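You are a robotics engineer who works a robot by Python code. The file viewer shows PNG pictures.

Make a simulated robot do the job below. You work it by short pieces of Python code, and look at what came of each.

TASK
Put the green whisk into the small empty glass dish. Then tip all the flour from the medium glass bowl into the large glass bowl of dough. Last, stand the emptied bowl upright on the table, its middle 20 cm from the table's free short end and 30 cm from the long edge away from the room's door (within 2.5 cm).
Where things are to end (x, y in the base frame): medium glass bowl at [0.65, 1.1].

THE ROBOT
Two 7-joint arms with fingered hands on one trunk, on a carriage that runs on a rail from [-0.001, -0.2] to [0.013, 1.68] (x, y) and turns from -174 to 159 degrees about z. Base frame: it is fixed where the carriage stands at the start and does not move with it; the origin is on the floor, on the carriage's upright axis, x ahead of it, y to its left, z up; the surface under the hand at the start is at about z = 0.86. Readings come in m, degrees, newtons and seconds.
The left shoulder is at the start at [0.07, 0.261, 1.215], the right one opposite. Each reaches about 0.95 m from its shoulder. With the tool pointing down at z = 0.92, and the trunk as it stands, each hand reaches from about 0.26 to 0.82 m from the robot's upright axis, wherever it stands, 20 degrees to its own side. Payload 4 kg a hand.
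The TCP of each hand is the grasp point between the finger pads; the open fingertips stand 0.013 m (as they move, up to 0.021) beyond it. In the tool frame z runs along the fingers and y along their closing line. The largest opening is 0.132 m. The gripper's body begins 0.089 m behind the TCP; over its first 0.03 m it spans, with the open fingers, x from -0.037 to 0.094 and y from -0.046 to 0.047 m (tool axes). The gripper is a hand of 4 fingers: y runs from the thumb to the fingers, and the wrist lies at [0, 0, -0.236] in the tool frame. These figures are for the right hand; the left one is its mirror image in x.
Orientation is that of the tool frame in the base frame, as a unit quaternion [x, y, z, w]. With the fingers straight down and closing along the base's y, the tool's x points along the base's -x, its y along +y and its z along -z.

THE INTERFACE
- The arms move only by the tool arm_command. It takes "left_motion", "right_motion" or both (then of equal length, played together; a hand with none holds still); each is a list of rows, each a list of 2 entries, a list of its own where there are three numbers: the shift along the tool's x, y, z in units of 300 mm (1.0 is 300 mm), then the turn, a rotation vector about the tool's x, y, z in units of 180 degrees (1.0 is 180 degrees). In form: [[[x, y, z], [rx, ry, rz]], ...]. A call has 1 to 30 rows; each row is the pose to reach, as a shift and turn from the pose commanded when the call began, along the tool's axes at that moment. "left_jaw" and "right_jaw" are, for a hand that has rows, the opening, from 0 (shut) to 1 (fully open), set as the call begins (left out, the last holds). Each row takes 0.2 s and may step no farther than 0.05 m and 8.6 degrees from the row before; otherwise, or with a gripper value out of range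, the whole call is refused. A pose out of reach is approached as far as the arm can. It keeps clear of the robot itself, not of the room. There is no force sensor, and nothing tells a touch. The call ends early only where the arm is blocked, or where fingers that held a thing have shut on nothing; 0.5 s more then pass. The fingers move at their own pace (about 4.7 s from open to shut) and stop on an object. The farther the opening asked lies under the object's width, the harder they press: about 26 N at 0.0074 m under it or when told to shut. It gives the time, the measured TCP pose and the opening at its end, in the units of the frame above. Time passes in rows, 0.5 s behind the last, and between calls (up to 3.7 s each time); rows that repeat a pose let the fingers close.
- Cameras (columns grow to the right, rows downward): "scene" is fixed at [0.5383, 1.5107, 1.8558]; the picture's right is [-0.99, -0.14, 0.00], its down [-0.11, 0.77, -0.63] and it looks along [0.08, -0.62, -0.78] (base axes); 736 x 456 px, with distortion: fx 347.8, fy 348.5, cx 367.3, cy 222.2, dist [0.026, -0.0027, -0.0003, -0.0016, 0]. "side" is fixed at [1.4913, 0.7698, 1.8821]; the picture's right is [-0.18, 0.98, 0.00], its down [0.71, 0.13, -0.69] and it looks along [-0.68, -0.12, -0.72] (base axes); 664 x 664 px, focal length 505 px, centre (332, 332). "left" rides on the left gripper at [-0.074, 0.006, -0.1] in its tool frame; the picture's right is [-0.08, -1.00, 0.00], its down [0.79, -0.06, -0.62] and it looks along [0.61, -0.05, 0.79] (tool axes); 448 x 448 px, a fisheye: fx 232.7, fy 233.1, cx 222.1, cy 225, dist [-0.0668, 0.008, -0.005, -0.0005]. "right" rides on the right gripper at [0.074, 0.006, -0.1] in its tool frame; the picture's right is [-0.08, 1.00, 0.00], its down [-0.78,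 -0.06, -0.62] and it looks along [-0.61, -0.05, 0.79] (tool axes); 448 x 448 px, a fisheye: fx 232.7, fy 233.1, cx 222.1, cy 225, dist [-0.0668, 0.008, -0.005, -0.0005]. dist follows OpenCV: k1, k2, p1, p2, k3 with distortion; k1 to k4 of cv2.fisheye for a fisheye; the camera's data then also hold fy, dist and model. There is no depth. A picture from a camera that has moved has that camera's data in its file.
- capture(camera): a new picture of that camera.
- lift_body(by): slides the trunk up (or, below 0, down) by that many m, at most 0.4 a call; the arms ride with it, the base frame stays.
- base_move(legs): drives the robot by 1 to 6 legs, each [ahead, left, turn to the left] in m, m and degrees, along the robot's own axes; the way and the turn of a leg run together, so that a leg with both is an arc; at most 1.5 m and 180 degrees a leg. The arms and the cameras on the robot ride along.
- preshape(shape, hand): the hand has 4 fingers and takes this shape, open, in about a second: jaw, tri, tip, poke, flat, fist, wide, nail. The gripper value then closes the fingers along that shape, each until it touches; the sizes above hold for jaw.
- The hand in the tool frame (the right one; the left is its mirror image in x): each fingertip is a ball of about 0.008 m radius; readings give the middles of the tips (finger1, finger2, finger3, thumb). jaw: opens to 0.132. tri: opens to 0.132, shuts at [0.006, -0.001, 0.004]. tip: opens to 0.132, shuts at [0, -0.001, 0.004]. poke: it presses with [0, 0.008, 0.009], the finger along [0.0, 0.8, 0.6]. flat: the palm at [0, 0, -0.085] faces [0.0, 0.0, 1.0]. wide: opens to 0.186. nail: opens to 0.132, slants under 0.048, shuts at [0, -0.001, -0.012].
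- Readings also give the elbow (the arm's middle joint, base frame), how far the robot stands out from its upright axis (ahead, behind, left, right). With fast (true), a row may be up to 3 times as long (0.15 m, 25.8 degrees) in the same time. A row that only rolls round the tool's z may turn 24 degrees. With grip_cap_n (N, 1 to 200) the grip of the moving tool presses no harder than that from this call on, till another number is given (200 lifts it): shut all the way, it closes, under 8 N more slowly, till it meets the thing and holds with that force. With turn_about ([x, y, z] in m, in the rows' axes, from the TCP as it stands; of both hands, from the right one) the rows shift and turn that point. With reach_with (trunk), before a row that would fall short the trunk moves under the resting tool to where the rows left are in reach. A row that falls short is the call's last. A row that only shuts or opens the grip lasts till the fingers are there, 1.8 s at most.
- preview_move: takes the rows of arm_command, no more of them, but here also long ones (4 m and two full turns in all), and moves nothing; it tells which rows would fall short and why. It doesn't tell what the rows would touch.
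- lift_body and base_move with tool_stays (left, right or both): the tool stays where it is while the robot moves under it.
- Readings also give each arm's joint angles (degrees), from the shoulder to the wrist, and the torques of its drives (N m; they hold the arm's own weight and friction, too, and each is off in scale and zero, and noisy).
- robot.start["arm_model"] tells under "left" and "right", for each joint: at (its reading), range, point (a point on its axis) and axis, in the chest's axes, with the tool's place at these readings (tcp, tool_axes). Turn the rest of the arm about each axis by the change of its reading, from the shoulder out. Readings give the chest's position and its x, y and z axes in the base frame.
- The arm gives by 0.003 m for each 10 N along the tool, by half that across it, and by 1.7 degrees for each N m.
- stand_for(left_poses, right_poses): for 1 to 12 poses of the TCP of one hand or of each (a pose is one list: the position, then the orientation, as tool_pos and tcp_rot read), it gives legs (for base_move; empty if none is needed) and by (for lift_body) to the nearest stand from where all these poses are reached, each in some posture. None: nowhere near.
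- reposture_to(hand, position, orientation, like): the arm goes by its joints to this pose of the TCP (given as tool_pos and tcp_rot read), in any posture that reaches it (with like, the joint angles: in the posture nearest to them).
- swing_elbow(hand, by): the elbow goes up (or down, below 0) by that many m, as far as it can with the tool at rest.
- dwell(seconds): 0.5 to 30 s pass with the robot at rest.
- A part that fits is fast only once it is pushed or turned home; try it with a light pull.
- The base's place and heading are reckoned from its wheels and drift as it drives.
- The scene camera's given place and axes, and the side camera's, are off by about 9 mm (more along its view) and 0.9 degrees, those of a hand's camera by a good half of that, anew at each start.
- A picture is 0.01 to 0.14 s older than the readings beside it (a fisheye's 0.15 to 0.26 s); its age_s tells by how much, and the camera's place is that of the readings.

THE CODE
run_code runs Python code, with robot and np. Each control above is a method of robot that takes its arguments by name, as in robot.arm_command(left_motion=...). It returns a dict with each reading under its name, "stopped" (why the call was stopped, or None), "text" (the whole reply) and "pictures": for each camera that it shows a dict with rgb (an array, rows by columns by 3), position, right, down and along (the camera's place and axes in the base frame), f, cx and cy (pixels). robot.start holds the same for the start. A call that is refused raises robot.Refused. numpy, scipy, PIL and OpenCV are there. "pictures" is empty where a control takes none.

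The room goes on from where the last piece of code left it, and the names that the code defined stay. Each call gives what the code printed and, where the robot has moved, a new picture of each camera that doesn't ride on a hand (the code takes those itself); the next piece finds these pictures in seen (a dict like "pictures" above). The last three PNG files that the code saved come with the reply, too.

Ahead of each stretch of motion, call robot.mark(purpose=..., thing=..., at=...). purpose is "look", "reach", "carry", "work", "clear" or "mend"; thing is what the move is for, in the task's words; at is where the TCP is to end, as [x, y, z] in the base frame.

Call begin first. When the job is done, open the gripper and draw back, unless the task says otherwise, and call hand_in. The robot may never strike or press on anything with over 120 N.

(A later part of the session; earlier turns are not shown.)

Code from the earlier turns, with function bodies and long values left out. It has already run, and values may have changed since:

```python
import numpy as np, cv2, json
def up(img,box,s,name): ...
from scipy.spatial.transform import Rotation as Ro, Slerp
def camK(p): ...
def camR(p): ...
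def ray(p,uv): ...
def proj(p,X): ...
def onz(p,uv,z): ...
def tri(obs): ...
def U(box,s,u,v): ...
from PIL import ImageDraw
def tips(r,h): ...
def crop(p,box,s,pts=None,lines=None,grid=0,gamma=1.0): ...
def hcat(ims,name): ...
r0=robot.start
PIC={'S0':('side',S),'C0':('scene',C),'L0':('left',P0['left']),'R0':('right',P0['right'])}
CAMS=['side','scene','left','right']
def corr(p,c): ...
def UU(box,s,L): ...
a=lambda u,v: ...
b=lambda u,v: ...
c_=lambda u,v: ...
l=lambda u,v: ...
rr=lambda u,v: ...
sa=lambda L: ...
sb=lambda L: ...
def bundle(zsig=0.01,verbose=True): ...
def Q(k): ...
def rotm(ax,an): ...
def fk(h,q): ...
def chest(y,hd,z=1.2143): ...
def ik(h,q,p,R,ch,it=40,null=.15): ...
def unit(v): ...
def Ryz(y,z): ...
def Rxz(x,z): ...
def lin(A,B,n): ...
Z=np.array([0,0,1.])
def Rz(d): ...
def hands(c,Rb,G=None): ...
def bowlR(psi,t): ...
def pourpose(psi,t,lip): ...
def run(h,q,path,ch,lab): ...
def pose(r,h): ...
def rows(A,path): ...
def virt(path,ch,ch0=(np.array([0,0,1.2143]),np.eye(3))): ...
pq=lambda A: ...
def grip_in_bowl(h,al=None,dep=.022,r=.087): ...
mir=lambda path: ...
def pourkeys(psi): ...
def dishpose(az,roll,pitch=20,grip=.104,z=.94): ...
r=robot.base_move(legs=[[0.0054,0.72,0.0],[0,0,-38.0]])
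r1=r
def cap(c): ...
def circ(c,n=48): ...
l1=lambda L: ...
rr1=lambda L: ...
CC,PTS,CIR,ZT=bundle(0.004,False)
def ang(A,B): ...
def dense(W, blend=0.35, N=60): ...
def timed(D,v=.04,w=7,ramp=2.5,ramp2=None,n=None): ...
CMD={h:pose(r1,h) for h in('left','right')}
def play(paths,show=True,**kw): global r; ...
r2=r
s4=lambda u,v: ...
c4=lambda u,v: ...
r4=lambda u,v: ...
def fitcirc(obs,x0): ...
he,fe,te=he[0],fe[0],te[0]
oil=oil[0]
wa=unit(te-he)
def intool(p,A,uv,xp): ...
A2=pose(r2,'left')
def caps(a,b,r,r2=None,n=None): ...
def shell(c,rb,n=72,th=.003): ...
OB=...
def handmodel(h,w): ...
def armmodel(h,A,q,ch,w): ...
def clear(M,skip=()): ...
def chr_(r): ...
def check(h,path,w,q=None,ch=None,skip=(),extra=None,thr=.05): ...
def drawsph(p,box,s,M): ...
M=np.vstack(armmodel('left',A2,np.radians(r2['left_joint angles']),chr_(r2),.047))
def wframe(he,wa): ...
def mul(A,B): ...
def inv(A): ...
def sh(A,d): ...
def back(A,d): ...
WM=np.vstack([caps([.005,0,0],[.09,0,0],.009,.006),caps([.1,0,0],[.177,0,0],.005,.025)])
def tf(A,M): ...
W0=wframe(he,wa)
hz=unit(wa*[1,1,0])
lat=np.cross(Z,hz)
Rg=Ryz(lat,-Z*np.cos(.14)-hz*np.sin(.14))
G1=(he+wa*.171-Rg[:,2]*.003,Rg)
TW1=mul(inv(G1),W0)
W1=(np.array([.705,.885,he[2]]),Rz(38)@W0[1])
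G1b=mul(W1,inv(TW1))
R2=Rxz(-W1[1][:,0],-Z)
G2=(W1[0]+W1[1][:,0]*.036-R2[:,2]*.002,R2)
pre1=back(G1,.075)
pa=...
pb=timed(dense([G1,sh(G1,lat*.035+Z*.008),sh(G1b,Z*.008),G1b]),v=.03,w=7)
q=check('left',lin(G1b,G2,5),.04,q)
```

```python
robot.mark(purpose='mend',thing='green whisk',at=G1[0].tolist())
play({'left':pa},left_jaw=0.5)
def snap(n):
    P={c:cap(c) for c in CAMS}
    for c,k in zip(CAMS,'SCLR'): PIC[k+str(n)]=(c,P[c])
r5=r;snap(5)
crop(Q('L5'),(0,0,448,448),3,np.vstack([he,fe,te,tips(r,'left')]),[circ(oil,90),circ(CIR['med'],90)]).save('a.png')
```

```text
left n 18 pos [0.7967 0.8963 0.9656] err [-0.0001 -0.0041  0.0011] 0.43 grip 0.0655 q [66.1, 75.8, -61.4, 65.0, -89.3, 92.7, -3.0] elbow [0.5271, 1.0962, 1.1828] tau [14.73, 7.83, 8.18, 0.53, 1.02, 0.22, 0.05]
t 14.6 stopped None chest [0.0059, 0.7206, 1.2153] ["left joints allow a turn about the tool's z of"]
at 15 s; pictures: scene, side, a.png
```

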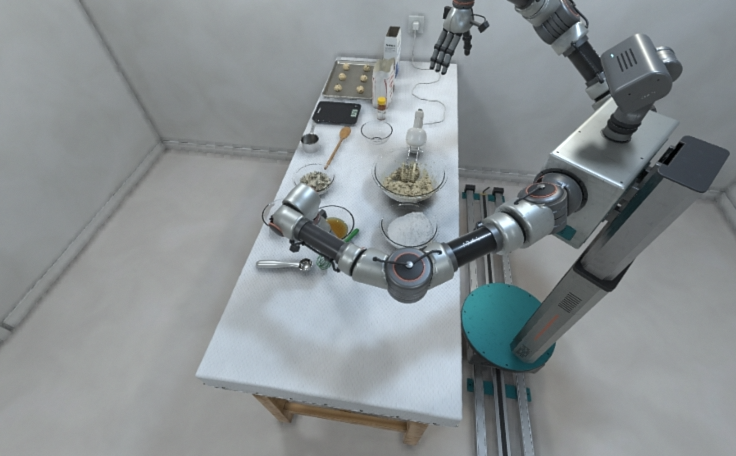

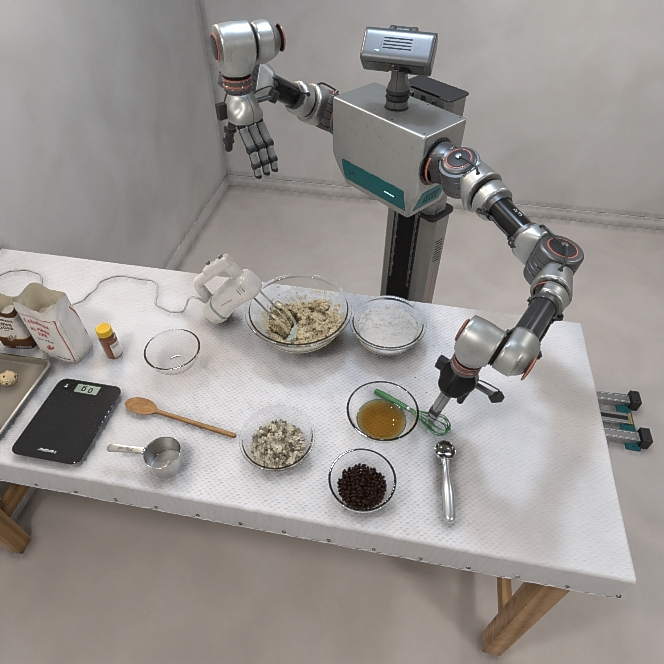

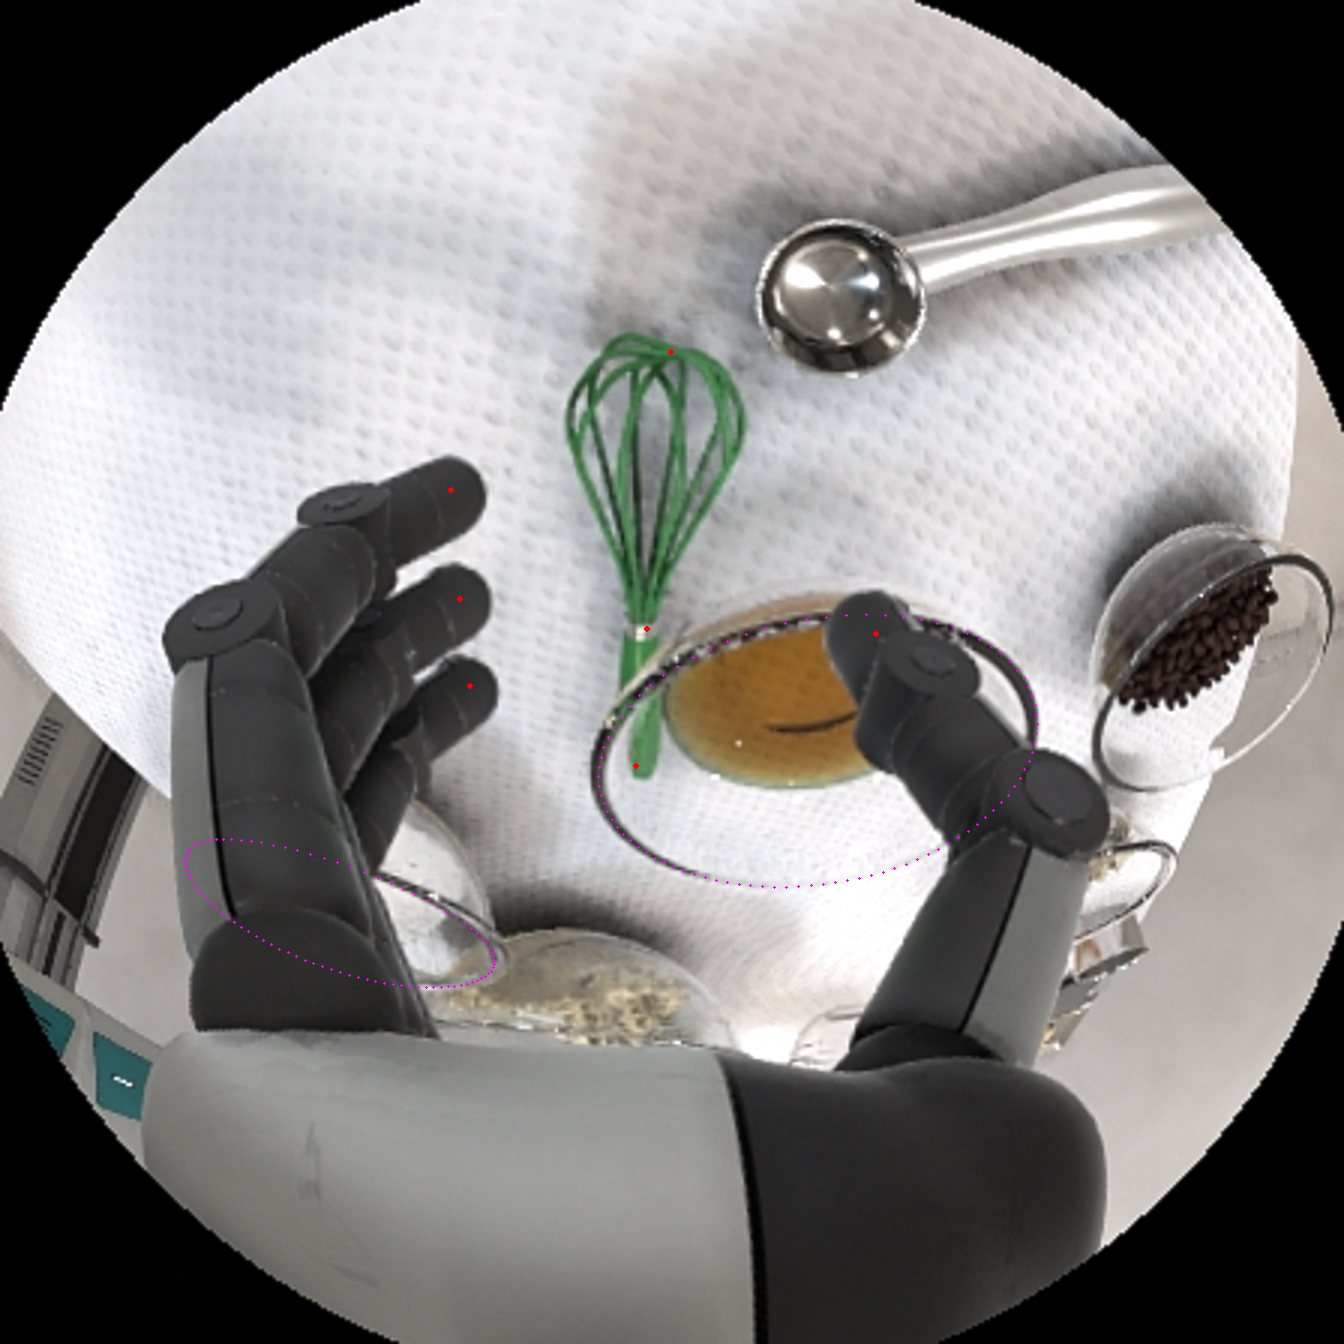

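```python
snap(6)
print('same',np.abs(PIC['L6'][1]['rgb'].astype(int)-PIC['L5'][1]['rgb']).mean())
L=Q('L6');u3=lambda u,v:U((0,0),3,u,v)
for z in(.883,.887):
    E=onz(L,[u3(566,418),u3(747,425)],z);print(z,E.mean(0),np.linalg.norm(E[0]-E[1]),(E.mean(0)-he)@wa,(E.mean(0)-he)@lat)
print(tri([(L,u3(641,633)),(Q('S4'),s4(1457,304)),(Q('C4'),c4(1402,508))]),fe)
print(tri([(L,u3(657,421)),(Q('S4'),s4(1680,420)),(Q('C4'),c4(1243,668))]))
print(tri([(L,u3(643,770)),(Q('S4'),s4(1230,182)),(Q('C4'),c4(1575,350))]),he)
print(onz(L,u3(655,338),.89),G1[0],pose(r,'left')[0],CMD['left'][0])
print(Ro.from_matrix(pose(r,'left')[1]@CMD['left'][1].T).as_rotvec(degrees=True))
crop(L,(160,90,300,280),6).save('a.png')
```

```text
same 5.546597642963436
0.883 [0.7945 0.9011 0.883 ] 0.05106645706153545 0.18082883822382542 0.002241172918188349
0.887 [0.7954 0.9027 0.887 ] 0.04992936936595701 0.18313425169329187 0.0022804320304207733
(array([0.7558, 0.8262, 0.879 ]), array([0.0016, 0.0009, 0.0011])) [0.7566 0.8261 0.8782]
(array([0.7949, 0.9022, 0.8854]), array([0.0005, 0.0003, 0.0003]))
(array([0.7121, 0.7412, 0.8693]), array([0.0024, 0.0007, 0.002 ])) [0.711  0.7413 0.8679]
[0.8057 0.9262 0.89  ] [0.7918 0.8912 0.8902] [0.7967 0.8963 0.9656] [0.7968 0.9004 0.9645]
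[-0.159  -0.2491 -0.3109]
at 15 s; pictures: a.png
```

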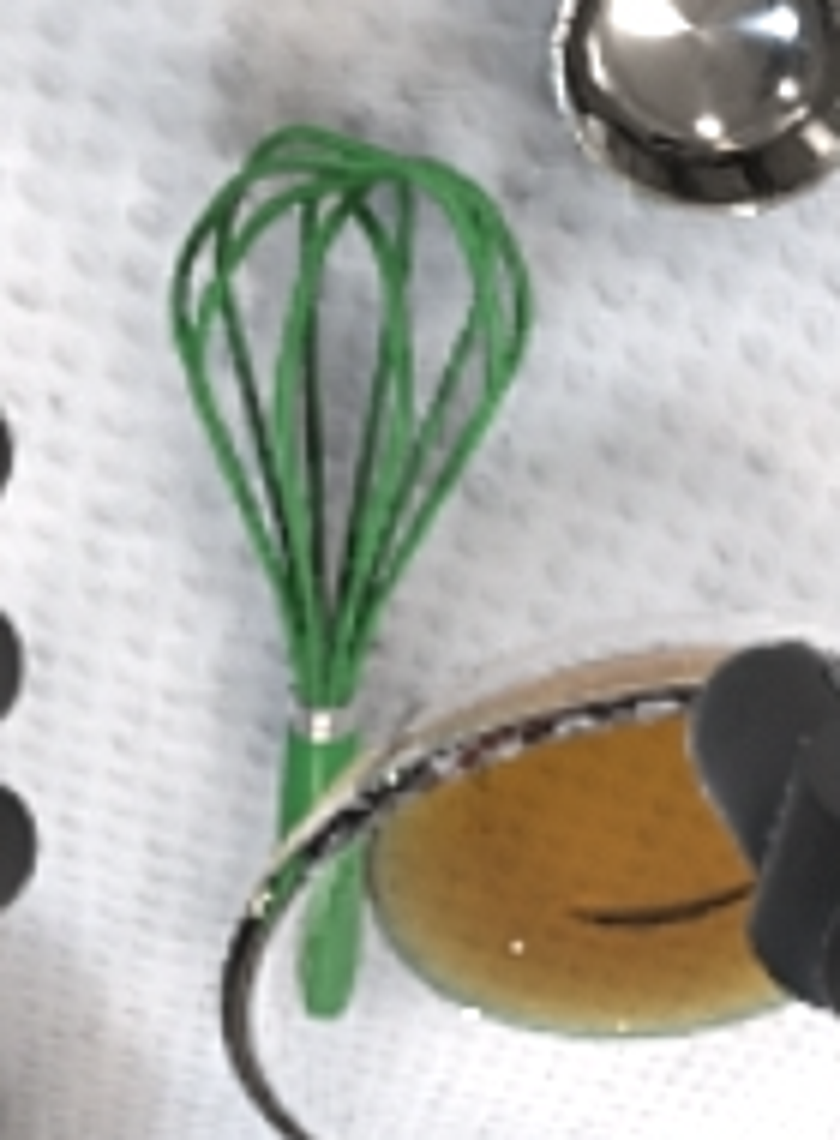

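```python
ZT=.859
def resync(h,k=.7):
    M=pose(r,h);A=CMD[h];CMD[h]=(A[0]+k*(M[0]-A[0]),A[1]@Ro.from_rotvec(k*Ro.from_matrix(A[1].T@M[1]).as_rotvec()).as_matrix())
resync('left')
he=np.array([.7115,.7412,.8685]);bal=np.array([.7949,.9022,.8845]);wa=unit(bal-he);W0=wframe(he,wa);hz=unit(wa*[1,1,0]);lat=np.cross(Z,hz)
WM=np.vstack([caps([.005,0,0],[.09,0,0],.009,.006),caps([.1,0,0],[.182,0,0],.005,.025)])
Rg=Ryz(lat,-Z*np.cos(.14)-hz*np.sin(.14));G1=(he+wa*.175-Rg[:,2]*.0035+lat*.001,Rg)
pa=timed(dense([CMD['left'],G1]),v=.025,ramp=1.5,ramp2=2)
check('left',pa,.066)
robot.mark(purpose='mend',thing='green whisk',at=G1[0].tolist())
play({'left':pa})
play({'left':[G1]},left_jaw=0.0,grip_cap_n=8)
print(r['left_fingertips'])
snap(7)
hcat([crop(Q('L7'),(0,0,448,448),2,np.vstack([he,bal,tips(r,'left')])),crop(Q('S7'),(340,350,490,480),6,np.vstack([he,bal]))],'a.png')
```

```text
left ikerr 0.0000 margin 24 [ 60.  76. -67.  65. -86.  82.  -3.] {('hand', 'oil'): (0.0214, 2), ('hand', 'scoop'): (0.0166, 4), ('hand', 'table'): (0.0122, 4)}
left n 5 pos [0.7925 0.8957 0.8876] err [ 0.0015 -0.0012  0.0003] 0.11 grip 0.0655 q [57.6, 74.8, -63.4, 64.2, -87.0, 82.5, -3.2] elbow [0.5257, 1.0943, 1.1608] tau [14.43, 10.58, 7.95, 0.46, 0.88, 0.08, 0.04]
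t 16.0 stopped None chest [0.0059, 0.7206, 1.2153] ["left joints allow a turn about the tool's z of"]
left n 1 pos [0.7925 0.8957 0.8878] err [ 0.0015 -0.0012  0.0005] 0.18 grip 0.0396 q [57.6, 74.8, -63.4, 64.2, -87.0, 82.5, -3.2] elbow [0.5257, 1.0943, 1.1608] tau [14.74, 10.4, 8.08, 0.01, 0.94, 0.08, 0.01]
t 18.1 stopped None chest [0.0059, 0.7205, 1.2153] ["left joints allow a turn about the tool's z of"]
[[-0.0223, 0.0229, 0.0048], [0.0001, 0.0308, 0.0049], [0.0234, 0.0238, 0.0046], [0.0002, -0.0316, 0.003]]
at 18 s; pictures: scene, side, a.png
```

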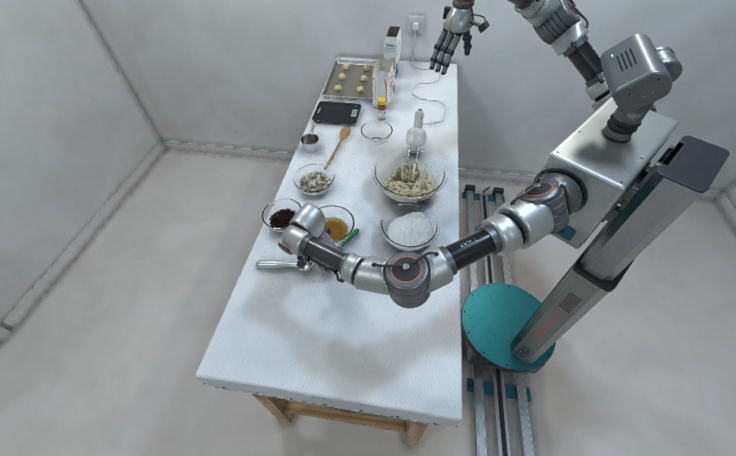

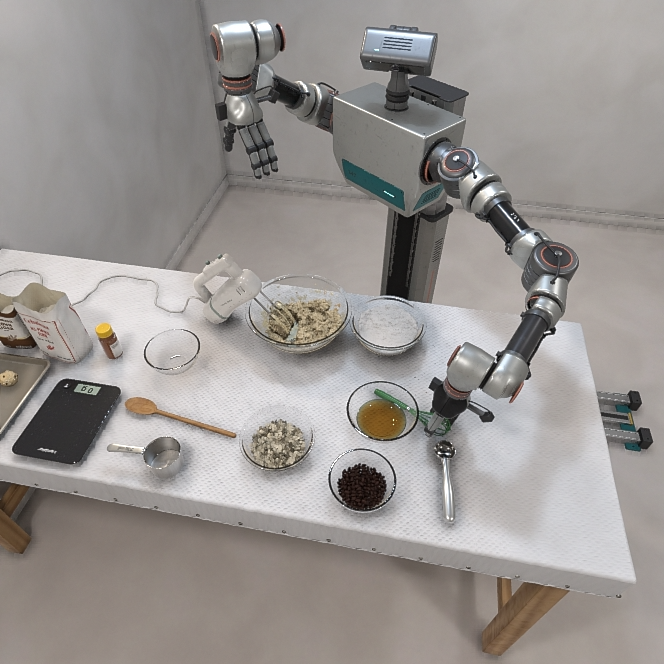

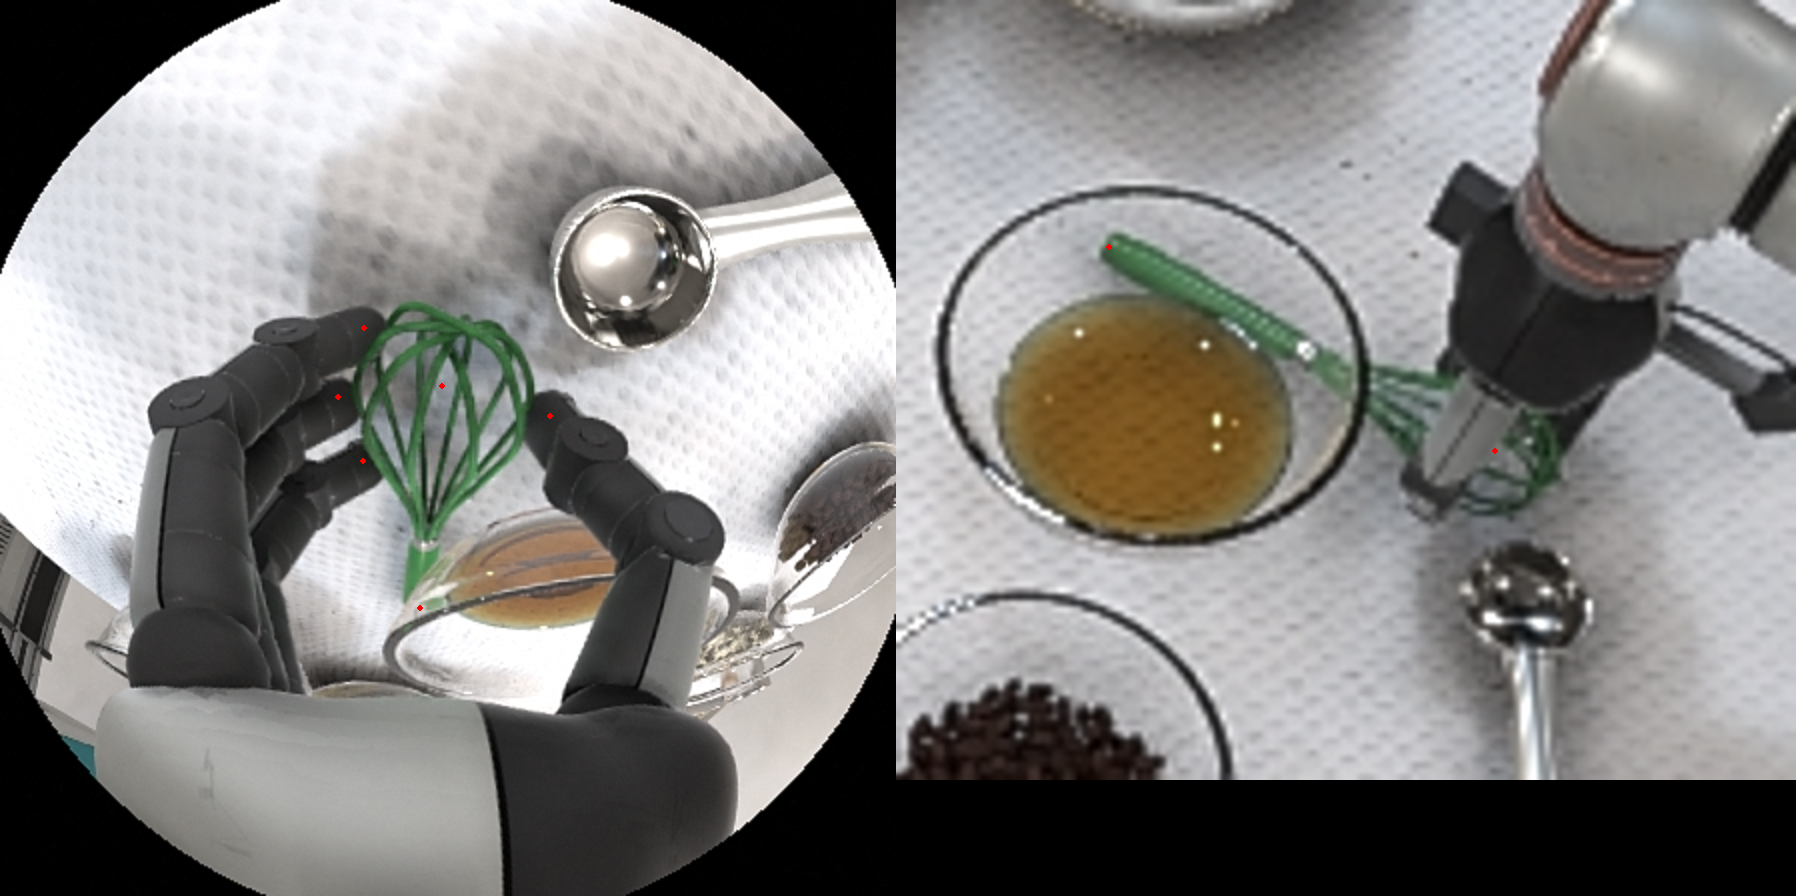

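```python
TW1=mul(inv(G1),W0)
W1=(np.array([.70,.88,he[2]]),Rz(38)@W0[1]);G1b=mul(W1,inv(TW1))
pb=timed(dense([G1,sh(G1,lat*.04+Z*.008),(G1b[0]+Z*.009+(G1[0]-G1b[0])*.1,G1b[1]),G1b],blend=[.3,.3]),v=.028,w=7)
check('left',pb,.047,extra=tf(TW1,WM))
robot.mark(purpose='mend',thing='green whisk',at=G1b[0].tolist())
play({'left':pb})
print(r['left_fingertips'])
snap(8)
WP=lambda W:np.array([W[0]+W[1][:,0]*s for s in(0,.0965,.182)])
hcat([crop(Q('L8'),(0,0,448,448),2,np.vstack([WP(W1),tips(r,'left')])),crop(Q('S8'),(400,320,550,450),6,WP(W1))],'a.png')
```

```text
left ikerr 0.0000 margin 33 [ 44. 108. -78.  92. -67.  54.  24.] {('hand', 'table'): (0.0122, 9), ('hand', 'oil'): (0.025, 0), ('hand', 'scoop'): (0.0212, 0), ('load', 'table'): (0.0005, 9), ('load', 'oil'): (0.0016, 0), ('load', 'scoop'): (0.0204, 0)}
left n 10 pos [0.667  1.053  0.8887] err [0.0002 0.0014 0.0014] 0.28 grip 0.0397 q [47.1, 108.3, -80.0, 91.8, -67.8, 55.5, 24.5] elbow [0.3949, 1.2107, 1.2783] tau [4.96, 13.83, 7.55, -1.93, 0.81, 0.22, -0.04]
t 20.4 stopped None chest [0.0061, 0.7206, 1.2151] ["left joints allow a turn about the tool's z of"]
[[-0.0223, 0.0229, 0.0048], [0.0001, 0.0308, 0.0049], [0.0224, 0.0218, 0.0045], [0.0002, -0.0316, 0.003]]
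at 20 s; pictures: scene, side, a.png
```

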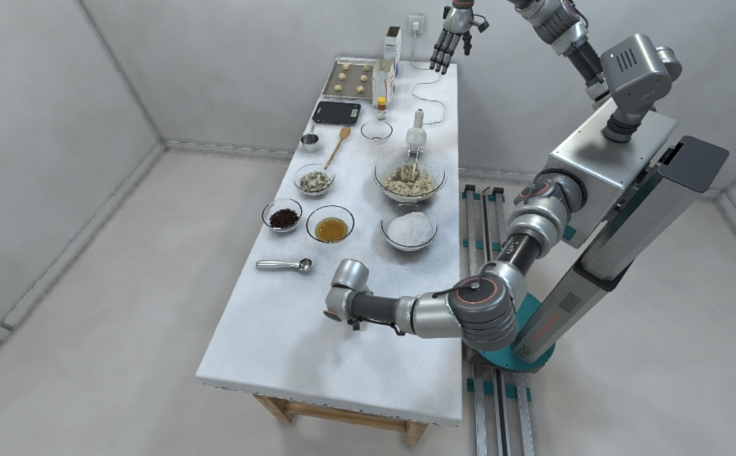

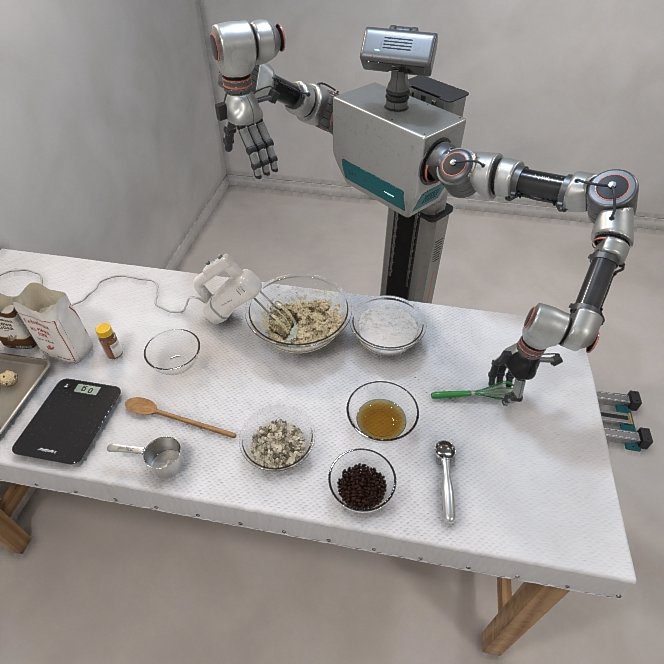

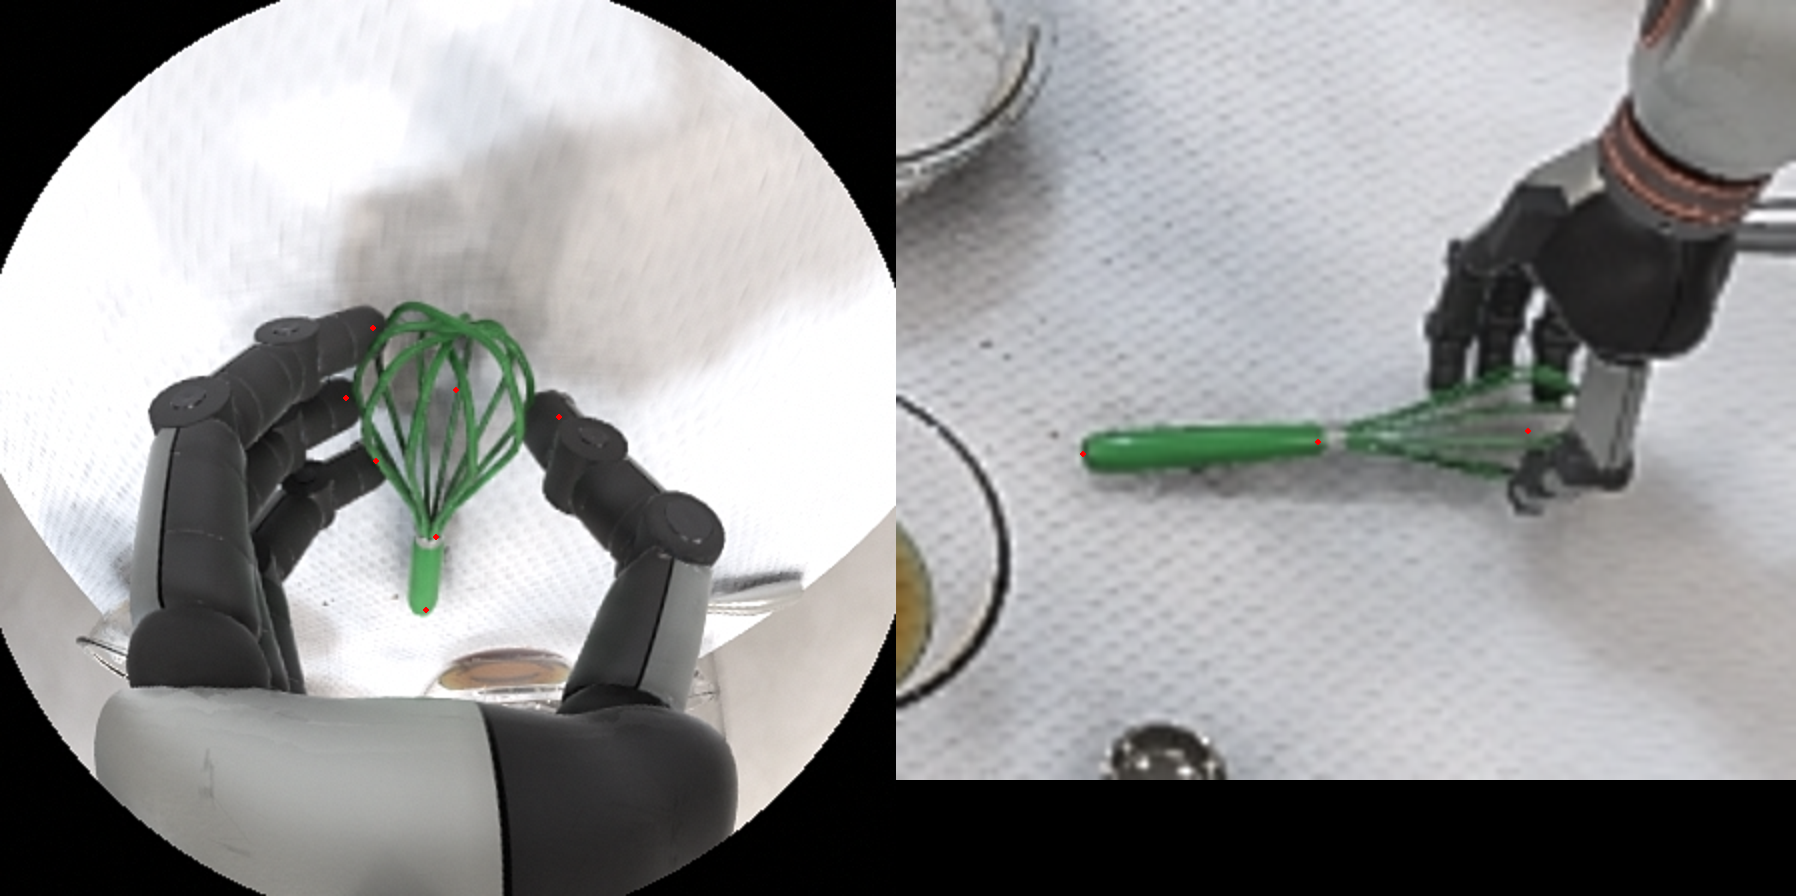

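```python
resync('left',.5)
# hand cameras in the tool frame (averaged), so in-hand measures don't carry reading noise
def camtool(h,lst):
    ps=[];Rs=[]
    for k,rr_ in lst:
        p=PIC[k][1];A=pose(rr_,h);ps.append(A[1].T@(np.array(p['position'])-A[0]));Rs.append(camR(p)@A[1])
    print(np.array(ps));return np.mean(ps,0),Ro.from_matrix(Rs).mean().as_matrix()
r8=r
CT={'left':camtool('left',[('L0',r0),('L1',r1),('L2',r2),('L5',r5),('L8',r8)]),'right':camtool('right',[('R0',r0),('R1',r1),('R2',r2),('R5',r5),('R8',r8)])}
print(CT)
CT['left']=(np.array([-.074,.006,-.1]),CT['left'][1]);CT['right']=(np.array([.074,.006,-.1]),CT['right'][1])
def QA(k,A):
    h,p=PIC[k];q=dict(p);q['position']=A[0]+A[1]@CT[h][0];q['right'],q['down'],q['along']=CT[h][1]@A[1].T;return corr(q,CC[h])
I0=(np.zeros(3),np.eye(3))
robot.mark(purpose='mend',thing='green whisk',at=G1b[0].tolist())
play({'left':[CMD['left']]},left_jaw=0.48)
snap(9)
hcat([crop(QA('L9',CMD['left']),(0,0,448,448),2,np.vstack([WP(W1),np.array(r['left_fingertips'])@CMD['left'][1].T+CMD['left'][0]])),crop(Q('S9'),(400,320,550,450),6,WP(W1))],'a.png')
```

```text
[[-0.0749  0.0056 -0.1   ]
 [-0.0733  0.0053 -0.0997]
 [-0.0742  0.0058 -0.1005]
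 [-0.0738  0.0066 -0.0993]
 [-0.0725  0.0086 -0.0986]]
[[ 0.0764  0.0065 -0.0978]
 [ 0.0754  0.0056 -0.1012]
 [ 0.0735  0.007  -0.1005]
 [ 0.0737  0.0069 -0.1005]
 [ 0.0737  0.0069 -0.1006]]
{'left': (array([-0.0737,  0.0064, -0.0996]), array([[-0.0772, -0.997 ,  0.0001],
       [ 0.7851, -0.0608, -0.6163],
       [ 0.6145, -0.0475,  0.7875]])), 'right': (array([ 0.0746,  0.0066, -0.1001]), array([[-0.0756,  0.9971,  0.0003],
       [-0.7858, -0.0594, -0.6157],
       [-0.6139, -0.0468,  0.788 ]]))}
left n 1 pos [0.6671 1.0528 0.8883] err [0.0002 0.0005 0.0003] 0.34 grip 0.0634 q [47.0, 108.2, -79.9, 91.7, -67.9, 55.6, 24.5] elbow [0.3936, 1.211, 1.2752] tau [4.5, 14.23, 7.53, -1.87, 0.83, 0.09, 0.01]
t 21.8 stopped None chest [0.0059, 0.7205, 1.2151] ["left joints allow a turn about the tool's z of"]
at 22 s; pictures: scene, side, a.png
```

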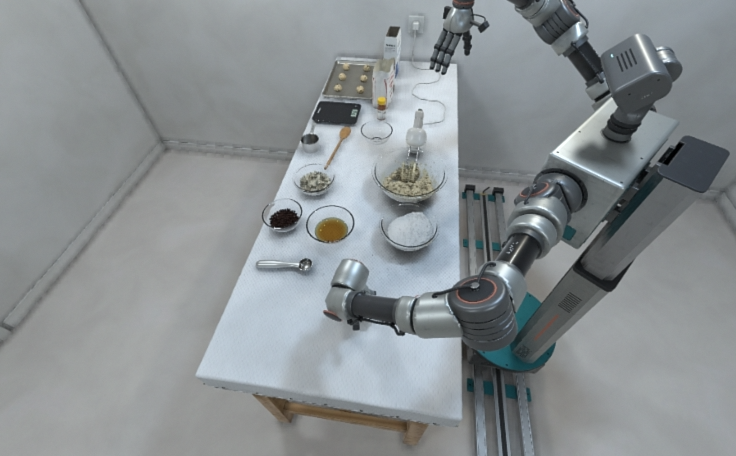

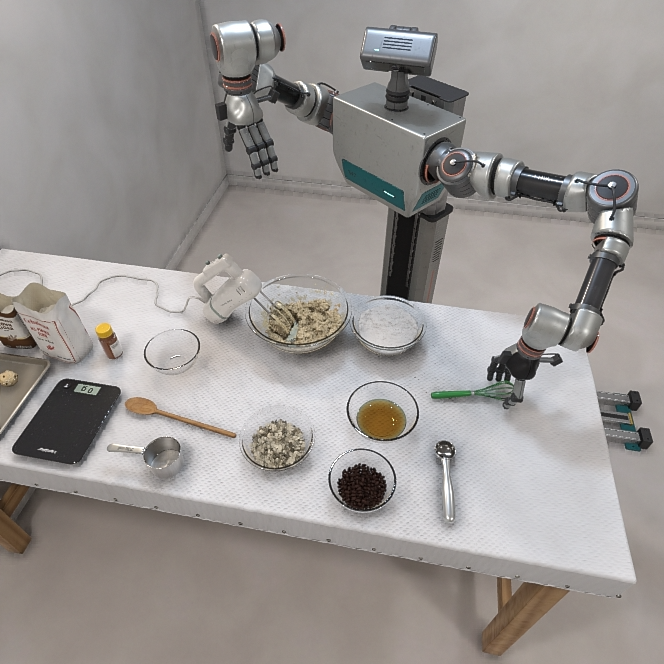

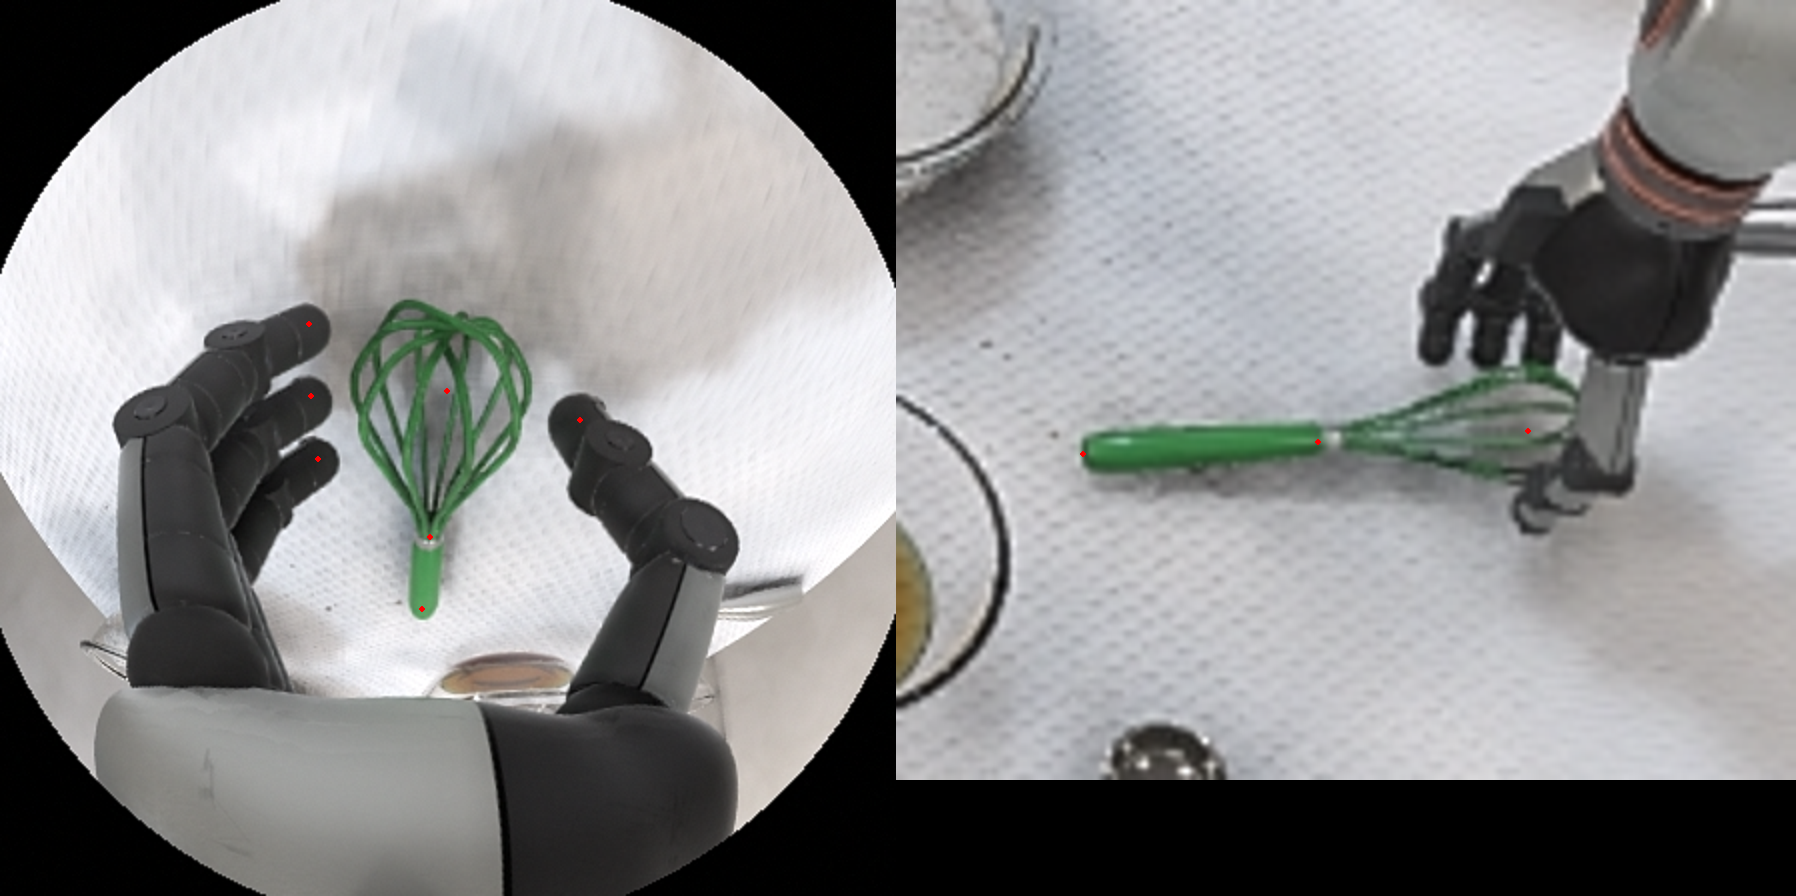

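```python
snap(10)
def green(p): a=p['rgb'].astype(int);return (a[...,1]-a[...,0]>25)&(a[...,1]-a[...,2]>25)
g9,g10=green(PIC['L9'][1]),green(PIC['L10'][1]);iou=(g9&g10).sum()/(g9|g10).sum();print(iou)
assert iou>.7
W1=(W1[0]+np.array([-.0008,.001,0]),W1[1])
R2=Rxz(-W1[1][:,0],-Z);G2=(W1[0]+W1[1][:,0]*.038-R2[:,2]*.0035+R2[:,1]*.001,R2)
pa=timed(dense([CMD['left'],sh(lin(CMD['left'],G2,4)[2],Z*.008),G2],blend=.5),v=.035,ramp=2)
check('left',pa,.063)
robot.mark(purpose='reach',thing='green whisk',at=G2[0].tolist())
play({'left':pa})
snap(11)
hcat([crop(QA('L11',CMD['left']),(0,0,448,448),2,np.vstack([WP(W1),np.array(r['left_fingertips'])@CMD['left'][1].T+CMD['left'][0]])),crop(Q('S11'),(400,320,550,450),6,WP(W1))],'a.png')
```

```text
0.9665271966527197
left ikerr 0.0000 margin 33 [ 45.  85. -58.  92. -97.  82.  55.] {('hand', 'table'): (0.0013, 5)}
left n 6 pos [0.6906 0.9155 0.8767] err [-0.0007 -0.0022  0.0014] 0.25 grip 0.0634 q [46.8, 85.3, -59.2, 92.6, -96.8, 81.8, 55.6] elbow [0.4888, 1.1444, 1.1857] tau [10.7, 12.5, 7.62, 0.51, 0.83, 0.08, -0.05]
t 23.5 stopped None chest [0.0055, 0.7208, 1.2151] ["left joints allow a turn about the tool's z of"]
at 23 s; pictures: scene, side, a.png
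```

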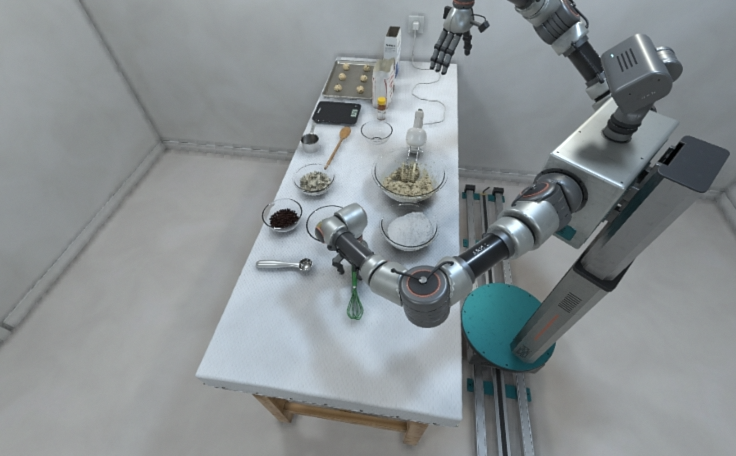

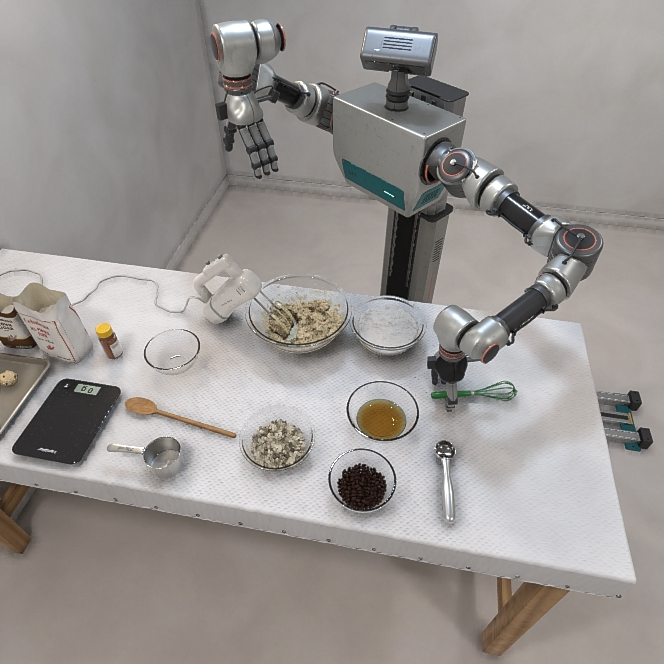

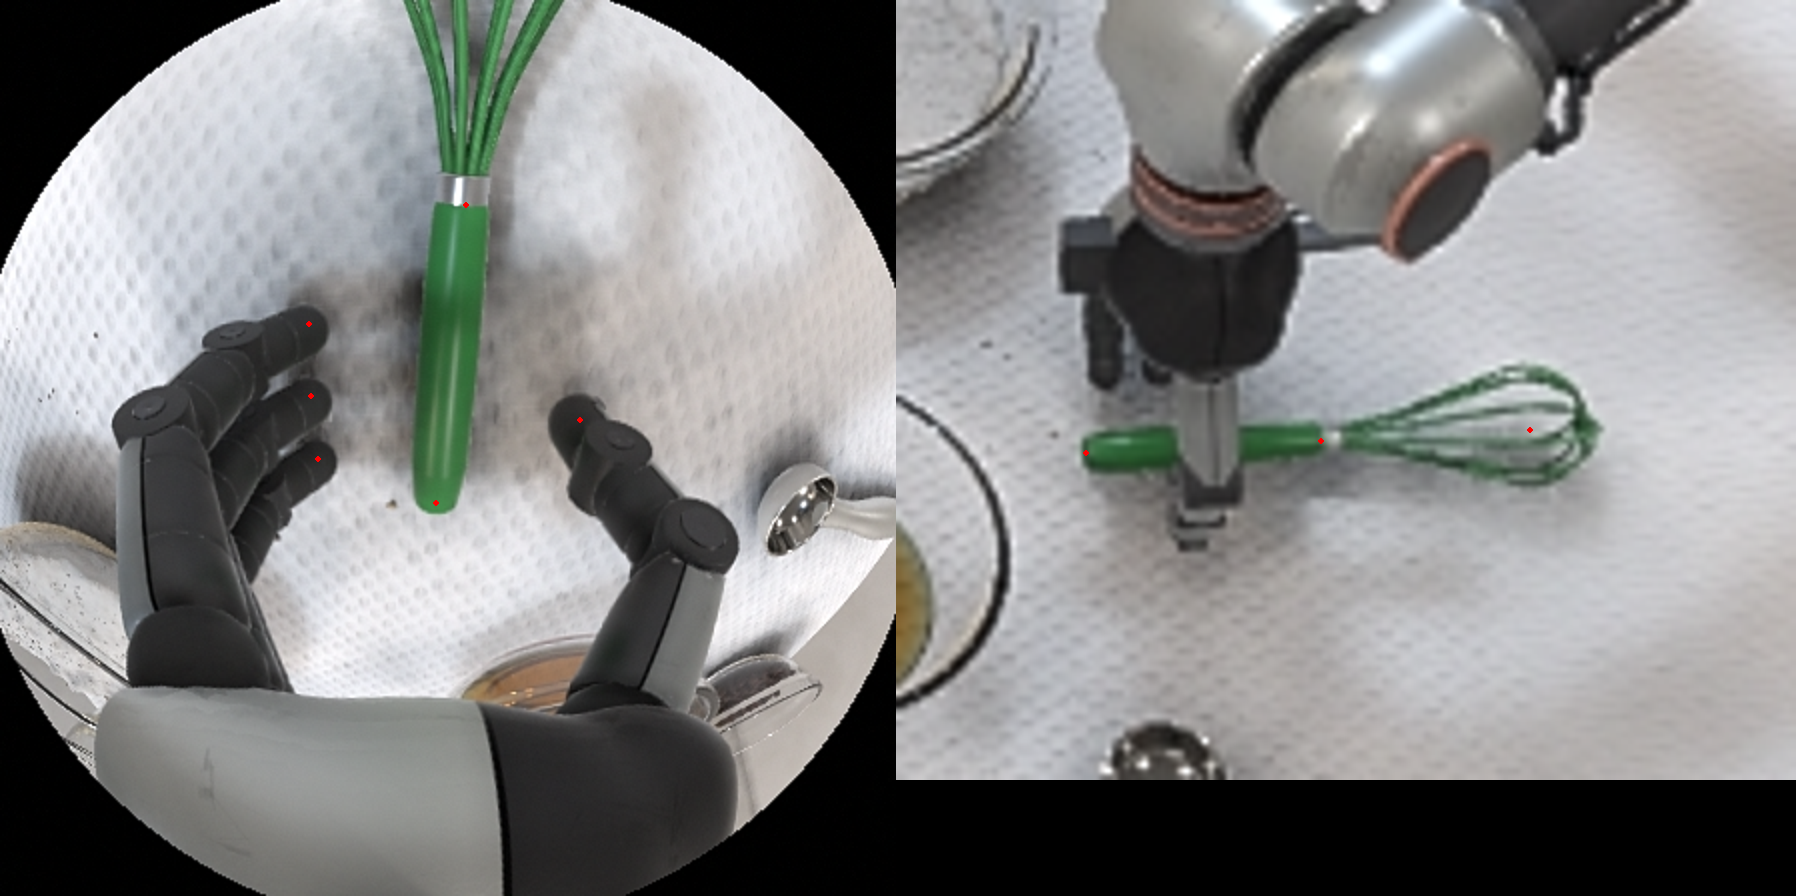

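```python
robot.mark(purpose='reach',thing='green whisk',at=G2[0].tolist())
play({'left':[CMD['left']]},left_jaw=0.0,grip_cap_n=14)
print(r['left_fingertips'])
snap(12)
hcat([crop(QA('L12',CMD['left']),(0,0,448,448),2,np.vstack([WP(W1),np.array(r['left_fingertips'])@CMD['left'][1].T+CMD['left'][0]])),crop(Q('S12'),(400,320,550,450),6,WP(W1))],'a.png')
dc=CIR['dish']
prof=[circ([dc[0],dc[1],z,rr_],60) for z,rr_ in[(.86,.03),(.872,.049),(.885,.06),(.9,.067)]]
hcat([crop(Q('S1'),(135,320,210,385),11,None,prof,gamma=2.5),crop(Q('C1'),(352,112,402,152),16,None,prof,gamma=2.5)],'b.png')
```

```text
left n 1 pos [0.6905 0.9154 0.8762] err [-0.0008 -0.0023  0.0009] 0.25 grip 0.0139 q [46.7, 85.4, -59.3, 92.7, -96.8, 81.6, 55.6] elbow [0.4888, 1.1444, 1.1857] tau [11.02, 12.23, 8.04, 0.32, 0.58, 0.23, 0.05]
t 27.0 stopped None chest [0.0056, 0.7204, 1.2151] ["left joints allow a turn about the tool's z of"]
[[-0.0226, 0.011, 0.0052], [-0.0004, 0.012, 0.0051], [0.0233, 0.0122, 0.0043], [0.0, -0.0177, 0.0032]]
at 27 s; pictures: scene, side, a.png, b.png
```

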